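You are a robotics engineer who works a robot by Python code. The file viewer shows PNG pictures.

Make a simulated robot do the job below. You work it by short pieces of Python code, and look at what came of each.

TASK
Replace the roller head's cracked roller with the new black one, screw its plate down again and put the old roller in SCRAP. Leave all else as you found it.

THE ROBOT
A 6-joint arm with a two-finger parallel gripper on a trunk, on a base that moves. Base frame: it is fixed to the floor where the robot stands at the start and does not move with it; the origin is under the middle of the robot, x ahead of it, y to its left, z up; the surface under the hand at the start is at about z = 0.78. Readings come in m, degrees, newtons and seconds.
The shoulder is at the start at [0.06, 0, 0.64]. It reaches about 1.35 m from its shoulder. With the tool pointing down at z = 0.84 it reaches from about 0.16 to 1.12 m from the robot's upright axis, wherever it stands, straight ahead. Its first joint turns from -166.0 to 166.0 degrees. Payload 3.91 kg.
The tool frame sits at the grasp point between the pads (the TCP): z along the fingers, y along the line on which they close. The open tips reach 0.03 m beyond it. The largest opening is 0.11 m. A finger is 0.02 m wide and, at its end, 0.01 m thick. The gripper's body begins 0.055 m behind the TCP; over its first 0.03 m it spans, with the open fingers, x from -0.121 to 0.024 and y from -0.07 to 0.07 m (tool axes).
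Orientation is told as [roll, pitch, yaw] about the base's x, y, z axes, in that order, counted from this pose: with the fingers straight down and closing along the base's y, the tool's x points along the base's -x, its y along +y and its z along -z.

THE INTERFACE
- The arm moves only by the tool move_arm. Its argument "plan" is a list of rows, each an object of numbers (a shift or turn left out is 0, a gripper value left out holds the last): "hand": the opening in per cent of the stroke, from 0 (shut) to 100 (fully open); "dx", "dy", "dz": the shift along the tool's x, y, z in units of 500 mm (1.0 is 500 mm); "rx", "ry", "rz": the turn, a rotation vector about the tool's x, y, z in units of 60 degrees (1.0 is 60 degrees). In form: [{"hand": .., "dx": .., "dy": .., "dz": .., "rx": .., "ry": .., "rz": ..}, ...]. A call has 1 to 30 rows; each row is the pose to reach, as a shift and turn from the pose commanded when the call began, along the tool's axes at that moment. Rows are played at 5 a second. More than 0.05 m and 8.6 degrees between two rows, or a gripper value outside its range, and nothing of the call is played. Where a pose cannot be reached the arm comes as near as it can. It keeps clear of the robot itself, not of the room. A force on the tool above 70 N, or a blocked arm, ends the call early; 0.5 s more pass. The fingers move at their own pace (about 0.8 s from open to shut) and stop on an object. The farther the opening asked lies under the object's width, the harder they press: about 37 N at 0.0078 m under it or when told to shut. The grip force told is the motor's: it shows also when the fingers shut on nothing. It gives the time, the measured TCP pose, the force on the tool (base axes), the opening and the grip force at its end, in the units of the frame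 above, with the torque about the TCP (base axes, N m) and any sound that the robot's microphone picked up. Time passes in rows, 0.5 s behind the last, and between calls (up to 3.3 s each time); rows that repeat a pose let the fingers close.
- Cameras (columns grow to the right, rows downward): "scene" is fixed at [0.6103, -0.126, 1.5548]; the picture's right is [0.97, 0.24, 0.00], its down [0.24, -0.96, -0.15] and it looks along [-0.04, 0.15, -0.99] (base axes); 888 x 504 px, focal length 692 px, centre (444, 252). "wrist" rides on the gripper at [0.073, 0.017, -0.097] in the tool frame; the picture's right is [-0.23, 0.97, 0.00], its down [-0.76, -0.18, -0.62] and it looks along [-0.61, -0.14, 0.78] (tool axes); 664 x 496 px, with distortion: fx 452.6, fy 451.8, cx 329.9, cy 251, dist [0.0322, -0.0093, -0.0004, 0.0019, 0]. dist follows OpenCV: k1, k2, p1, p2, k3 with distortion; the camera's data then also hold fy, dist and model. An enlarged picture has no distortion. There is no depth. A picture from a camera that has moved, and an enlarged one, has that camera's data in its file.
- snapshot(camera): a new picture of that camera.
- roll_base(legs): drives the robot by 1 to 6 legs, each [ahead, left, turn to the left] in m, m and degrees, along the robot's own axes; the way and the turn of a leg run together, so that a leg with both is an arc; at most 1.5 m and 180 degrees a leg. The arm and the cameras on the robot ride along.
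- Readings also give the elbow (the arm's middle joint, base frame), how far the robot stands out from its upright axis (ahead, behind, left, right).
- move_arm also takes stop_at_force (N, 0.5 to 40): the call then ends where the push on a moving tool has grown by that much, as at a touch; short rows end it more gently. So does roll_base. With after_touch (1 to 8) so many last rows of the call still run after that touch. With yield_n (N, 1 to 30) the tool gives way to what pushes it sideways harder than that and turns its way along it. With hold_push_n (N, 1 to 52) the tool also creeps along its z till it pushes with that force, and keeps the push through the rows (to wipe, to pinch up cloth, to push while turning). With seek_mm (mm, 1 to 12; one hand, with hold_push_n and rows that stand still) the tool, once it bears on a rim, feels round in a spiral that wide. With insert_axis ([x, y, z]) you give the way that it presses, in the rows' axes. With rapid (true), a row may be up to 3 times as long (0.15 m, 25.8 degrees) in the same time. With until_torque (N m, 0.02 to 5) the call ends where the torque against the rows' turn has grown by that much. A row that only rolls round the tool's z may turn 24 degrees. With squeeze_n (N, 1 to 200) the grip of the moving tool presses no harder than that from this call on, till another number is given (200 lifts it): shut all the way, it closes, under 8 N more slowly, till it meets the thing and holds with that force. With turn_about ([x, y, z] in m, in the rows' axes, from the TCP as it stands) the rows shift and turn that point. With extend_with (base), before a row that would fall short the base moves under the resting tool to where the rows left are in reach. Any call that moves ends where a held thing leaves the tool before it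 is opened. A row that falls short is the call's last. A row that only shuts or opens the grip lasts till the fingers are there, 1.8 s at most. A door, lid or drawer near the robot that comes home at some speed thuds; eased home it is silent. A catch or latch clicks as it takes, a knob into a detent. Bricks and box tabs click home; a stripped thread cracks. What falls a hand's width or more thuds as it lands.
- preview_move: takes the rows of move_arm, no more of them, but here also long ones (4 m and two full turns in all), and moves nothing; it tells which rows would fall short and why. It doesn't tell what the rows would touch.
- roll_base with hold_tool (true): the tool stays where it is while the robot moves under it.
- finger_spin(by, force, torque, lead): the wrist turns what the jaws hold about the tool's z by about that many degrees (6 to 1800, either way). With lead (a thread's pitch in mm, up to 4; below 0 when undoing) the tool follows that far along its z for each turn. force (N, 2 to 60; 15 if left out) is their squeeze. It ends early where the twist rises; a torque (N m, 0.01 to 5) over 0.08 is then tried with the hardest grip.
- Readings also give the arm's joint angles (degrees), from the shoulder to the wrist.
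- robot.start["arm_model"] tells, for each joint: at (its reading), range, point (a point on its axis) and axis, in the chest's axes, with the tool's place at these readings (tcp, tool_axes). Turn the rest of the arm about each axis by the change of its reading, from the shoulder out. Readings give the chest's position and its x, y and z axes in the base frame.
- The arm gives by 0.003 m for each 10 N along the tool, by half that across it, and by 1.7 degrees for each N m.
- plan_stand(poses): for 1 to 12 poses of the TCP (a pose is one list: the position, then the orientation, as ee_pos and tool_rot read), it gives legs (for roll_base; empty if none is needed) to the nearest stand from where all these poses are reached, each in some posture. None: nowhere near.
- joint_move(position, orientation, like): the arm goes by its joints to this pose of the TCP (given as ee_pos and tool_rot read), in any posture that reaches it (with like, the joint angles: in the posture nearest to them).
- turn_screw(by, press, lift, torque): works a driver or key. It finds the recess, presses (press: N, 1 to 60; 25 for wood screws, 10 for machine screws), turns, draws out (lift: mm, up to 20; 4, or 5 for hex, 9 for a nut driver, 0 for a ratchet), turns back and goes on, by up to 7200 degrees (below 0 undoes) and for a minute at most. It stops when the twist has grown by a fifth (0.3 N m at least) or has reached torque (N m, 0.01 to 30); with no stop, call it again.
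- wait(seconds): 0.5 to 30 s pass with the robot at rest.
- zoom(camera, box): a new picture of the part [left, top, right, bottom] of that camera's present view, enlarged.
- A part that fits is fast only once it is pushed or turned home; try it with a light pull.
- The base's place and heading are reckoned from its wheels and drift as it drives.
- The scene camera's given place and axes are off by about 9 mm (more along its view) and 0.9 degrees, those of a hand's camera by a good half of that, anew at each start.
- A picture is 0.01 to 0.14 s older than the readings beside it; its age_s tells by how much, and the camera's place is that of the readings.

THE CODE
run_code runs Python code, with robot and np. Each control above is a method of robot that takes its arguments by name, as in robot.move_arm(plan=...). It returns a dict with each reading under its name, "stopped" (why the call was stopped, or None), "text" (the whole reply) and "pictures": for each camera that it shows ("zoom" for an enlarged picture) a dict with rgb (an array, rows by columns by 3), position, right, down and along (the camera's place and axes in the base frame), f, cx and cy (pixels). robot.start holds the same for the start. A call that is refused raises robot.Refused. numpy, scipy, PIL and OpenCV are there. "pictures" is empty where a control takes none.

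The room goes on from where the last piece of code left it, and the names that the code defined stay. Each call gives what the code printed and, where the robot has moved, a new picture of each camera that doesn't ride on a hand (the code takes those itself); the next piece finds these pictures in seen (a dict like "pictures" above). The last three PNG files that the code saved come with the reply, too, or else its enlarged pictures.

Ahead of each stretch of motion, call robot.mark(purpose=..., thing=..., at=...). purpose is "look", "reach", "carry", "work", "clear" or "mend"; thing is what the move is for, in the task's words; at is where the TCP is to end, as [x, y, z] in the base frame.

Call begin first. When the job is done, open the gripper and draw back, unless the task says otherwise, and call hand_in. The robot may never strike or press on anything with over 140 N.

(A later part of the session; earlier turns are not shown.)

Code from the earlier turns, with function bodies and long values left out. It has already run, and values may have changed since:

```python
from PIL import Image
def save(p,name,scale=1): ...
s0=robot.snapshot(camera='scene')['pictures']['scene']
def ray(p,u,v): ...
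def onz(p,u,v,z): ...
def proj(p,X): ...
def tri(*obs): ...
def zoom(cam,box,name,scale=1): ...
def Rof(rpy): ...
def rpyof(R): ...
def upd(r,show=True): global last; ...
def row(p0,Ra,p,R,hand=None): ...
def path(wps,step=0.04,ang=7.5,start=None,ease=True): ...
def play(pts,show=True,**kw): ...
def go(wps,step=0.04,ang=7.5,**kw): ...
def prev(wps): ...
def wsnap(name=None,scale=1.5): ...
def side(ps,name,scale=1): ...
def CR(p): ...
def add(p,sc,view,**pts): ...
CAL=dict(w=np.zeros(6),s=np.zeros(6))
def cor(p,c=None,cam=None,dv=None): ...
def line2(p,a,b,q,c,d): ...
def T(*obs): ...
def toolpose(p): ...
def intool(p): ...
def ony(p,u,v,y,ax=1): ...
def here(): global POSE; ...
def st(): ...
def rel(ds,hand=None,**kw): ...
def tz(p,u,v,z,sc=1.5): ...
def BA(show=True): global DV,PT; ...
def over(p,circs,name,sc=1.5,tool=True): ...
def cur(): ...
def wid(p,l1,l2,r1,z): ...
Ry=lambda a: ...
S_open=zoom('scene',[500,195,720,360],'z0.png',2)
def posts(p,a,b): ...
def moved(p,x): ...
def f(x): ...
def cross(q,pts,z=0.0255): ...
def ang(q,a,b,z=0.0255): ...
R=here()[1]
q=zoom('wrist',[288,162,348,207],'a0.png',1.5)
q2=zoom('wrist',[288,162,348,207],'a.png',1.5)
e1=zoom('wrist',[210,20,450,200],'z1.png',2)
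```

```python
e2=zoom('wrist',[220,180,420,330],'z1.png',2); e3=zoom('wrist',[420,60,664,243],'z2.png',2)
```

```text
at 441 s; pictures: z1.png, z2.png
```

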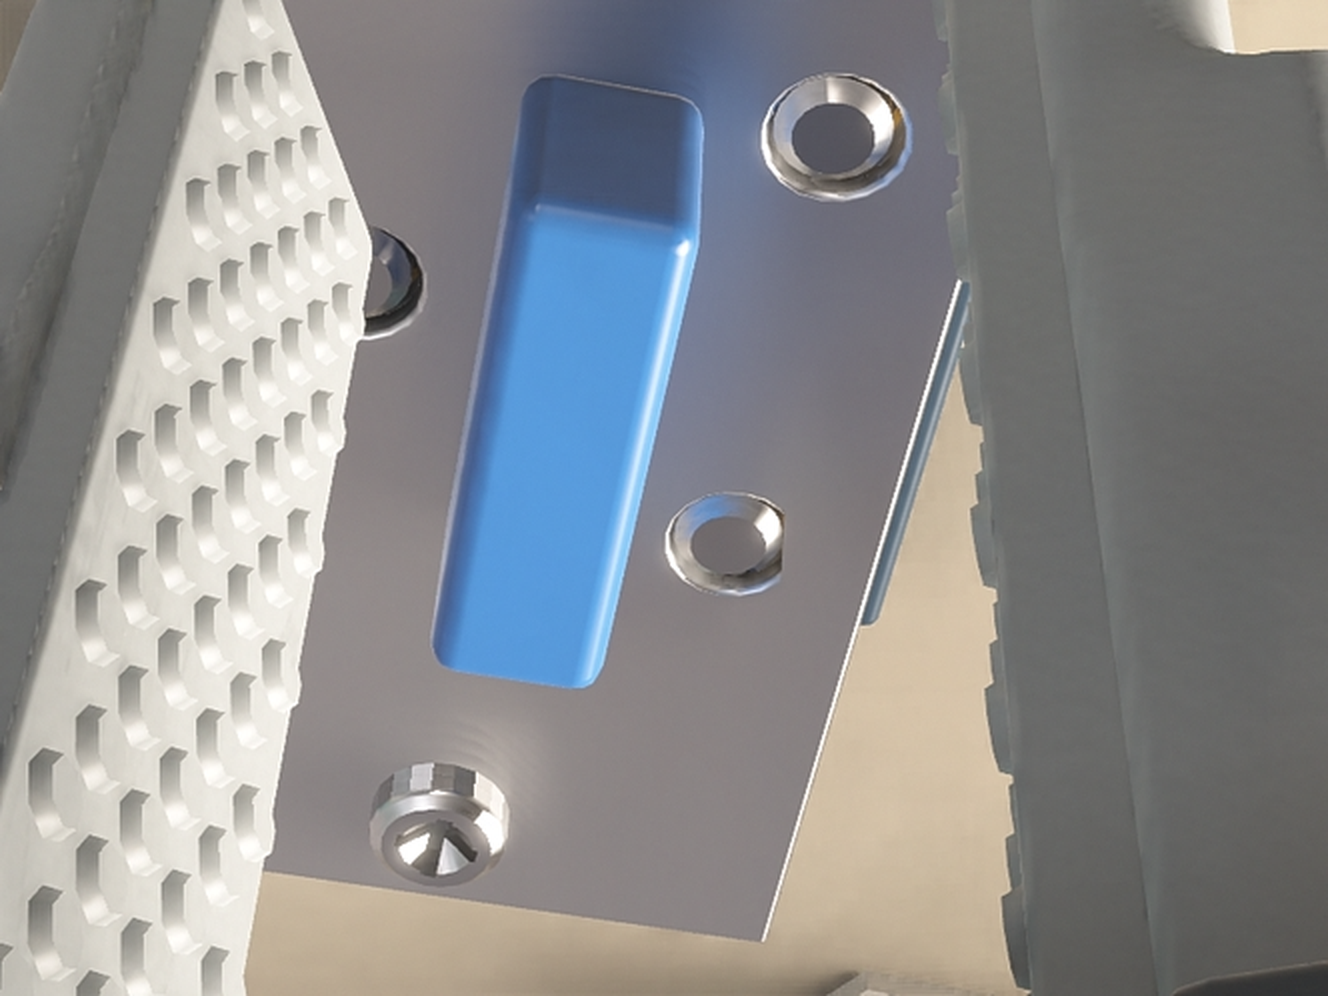

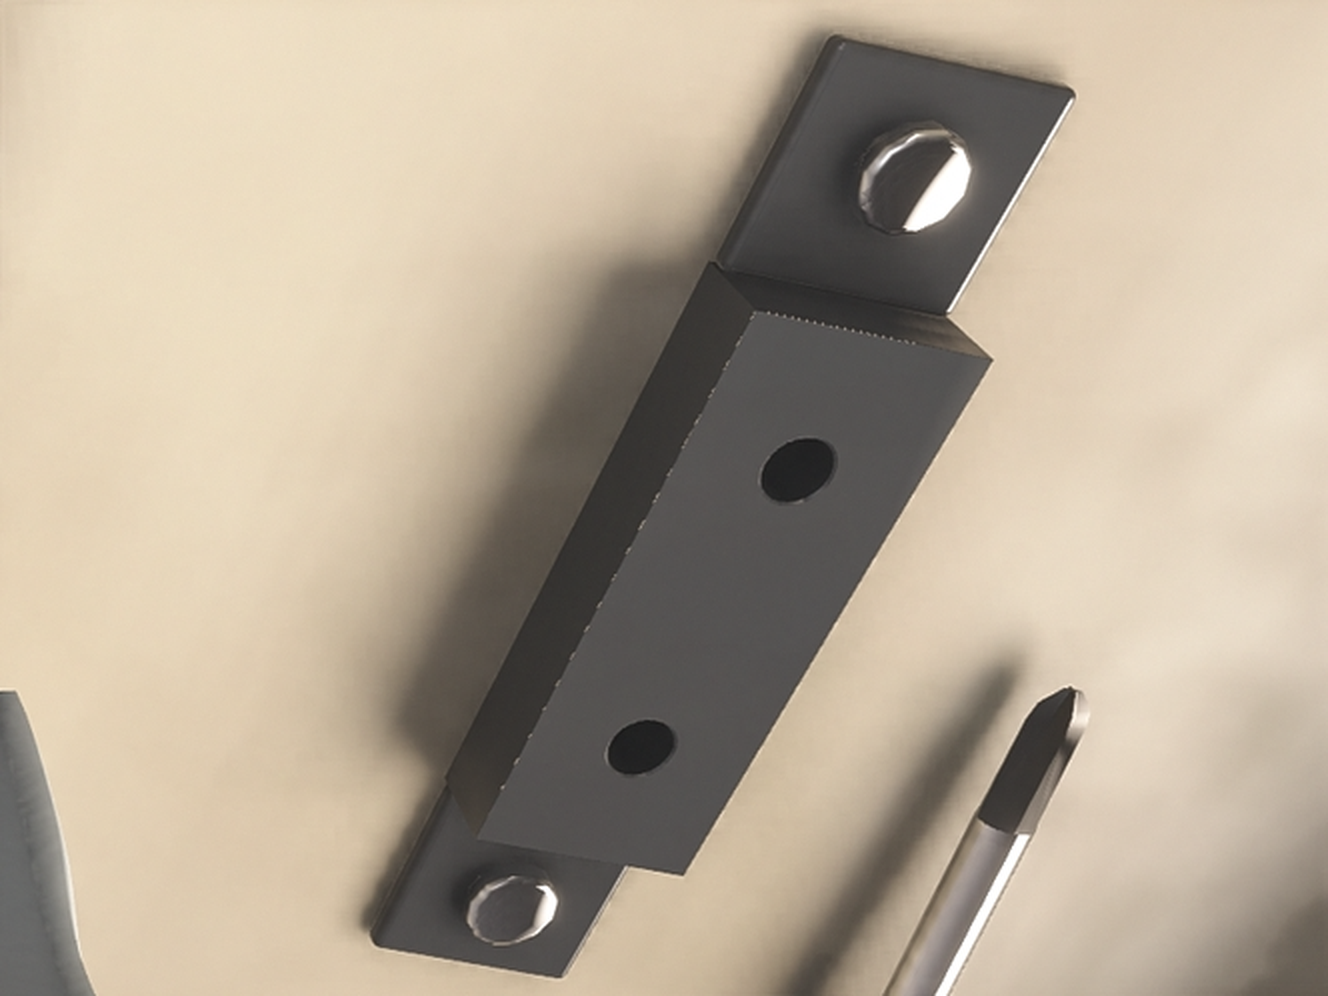

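```python
add(S_open,2,'s',bFL=(864,192))
add(e1,2,'5',bNL=(267,93),bFL=(1040,258)); add(e2,2,'5',pinL=(833,138),pinR=(727,545)); add(e3,2,'5',h1=(797,471),h2=(641,748),kL=(917,180),kR=(512,911))
BA(False)
def hz(p,u,v,k):
    o,d=ray(cor(p,CAL['w'],dv=DV['5']),(u+.5)/2-.5,(v+.5)/2-.5); s=((PT[k]-o)[:2]@d[:2])/(d[:2]@d[:2]); return ((o+s*d-PT[k])*1000).round(2)
print('sL',hz(e1,612,602,'sL'),'sR',hz(e2,436,845,'sR'),'pNL',hz(e1,339,387,'pNL'),'pFL',hz(e1,1034,523,'pFL'),'pFR',hz(e2,765,941,'pFR'))
```

```text
cost 42.429904818793574 253 {'w': array([ 0.0059, -0.0006,  0.0028, -0.0117, -0.009 , -0.0048]), 's': array([ 0.0059, -0.002 ,  0.0171, -0.0054, -0.0052, -0.012 ])} [0.0002 0.0006 0.0008 0.0015 0.0013 0.0009] [0.0008 0.0293 0.0097]
sL [0.02 0.   0.25] sR [-0.12  0.   -0.28] pNL [ 0.08 -0.02  0.53] pFL [0.29 0.15 0.11] pFR [ 0.71  0.1  -0.41]
at 441 s; pictures: none, as the robot has not moved
```

```python
robot.mark(purpose='clear',thing='roller head',at=[0.582,0.017,0.971])
go([([0.70,0.045,0.95],Rof([0,0,-55]),0.07),([0.582,0.0165,0.970],Rof([0,0,0]),0.11)]); st()
```

```text
t 443.4 pos [0.5831, 0.0175, 0.9713] rot [0.2, -0.2, 0.3] F [0.0, 0.9, -0.3] T [0.03, -0.01, 0.02] w 0.1094 g 0.1 q [-1.9, -7.1, 0.0, 107.8, 0.1, 78.9, 1.7] stop: None {"joints allow a turn about the tool's z of": [170.0, -170.0]}
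at [0.5821 0.0178 0.9719] [ 0.03 -0.28  0.14]
at 443 s; pictures: scene
```

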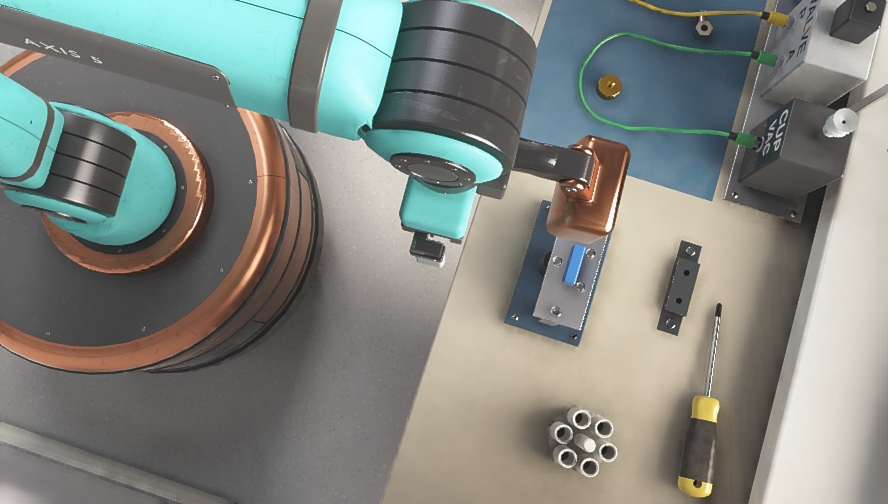

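```python
f1=zoom('wrist',[220,150,460,330],'f1.png',2)
sN=robot.snapshot(camera='scene')['pictures']['scene']
df=np.abs(sN['rgb'].astype(int)-s0['rgb'].astype(int)).clip(0,85)*3
Image.fromarray(np.vstack([sN['rgb'],df.astype(np.uint8)])).save('f2.png')
```

```text
at 443 s; pictures: f1.png, f2.png
```

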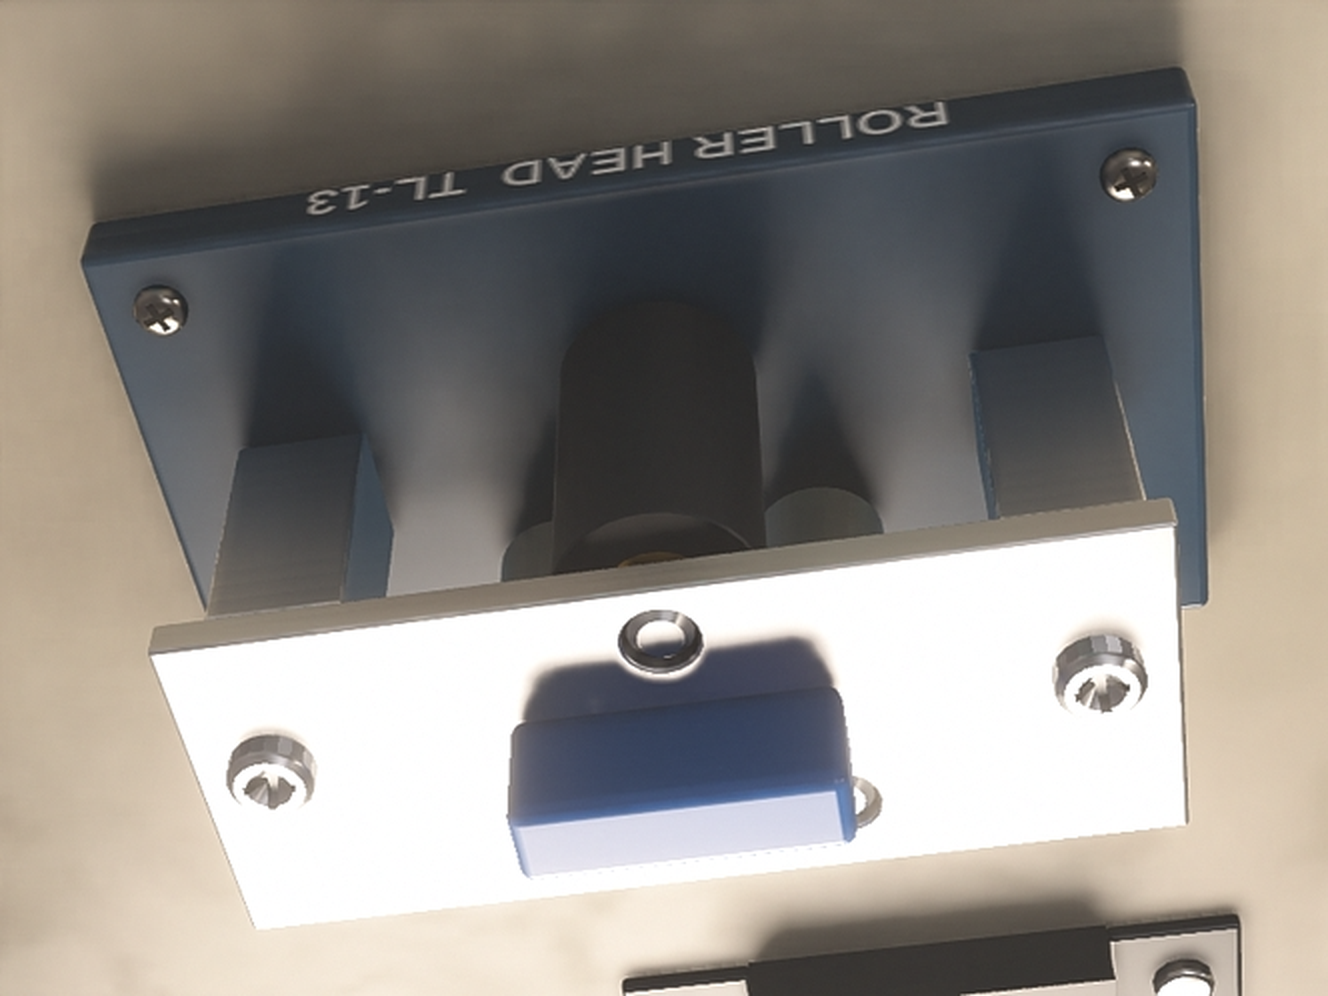

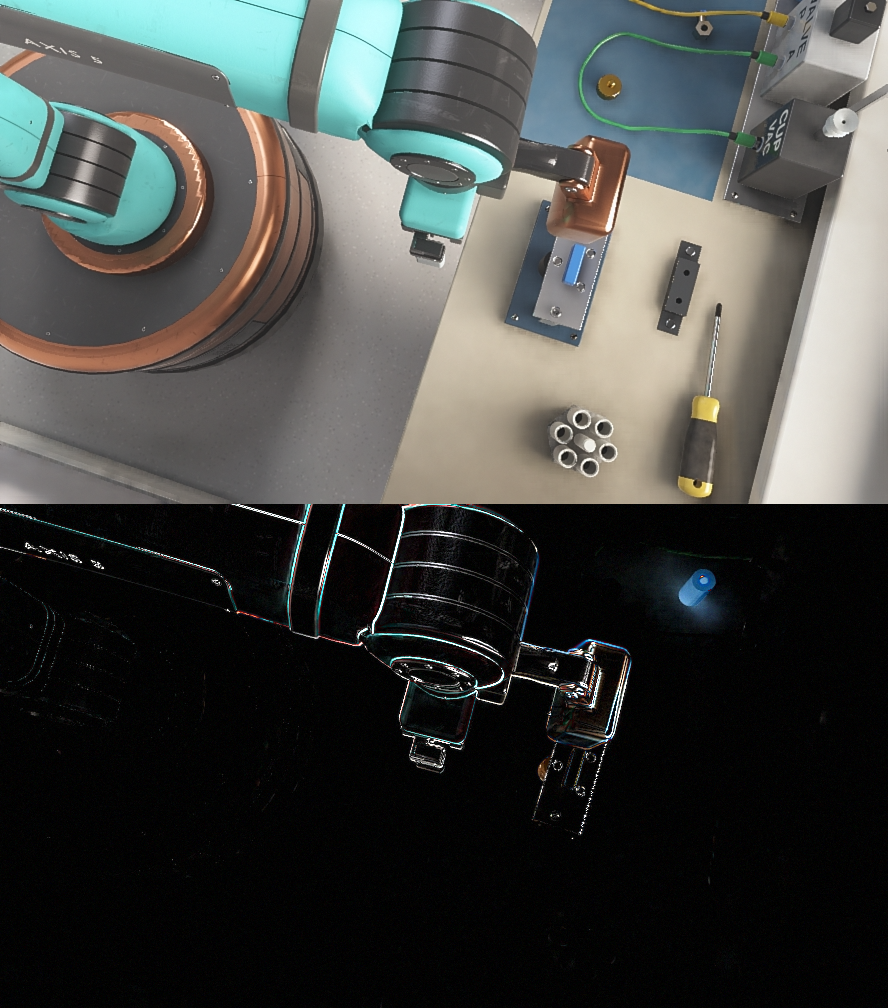

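Request:
hand_in()

```text
Handed in.
```

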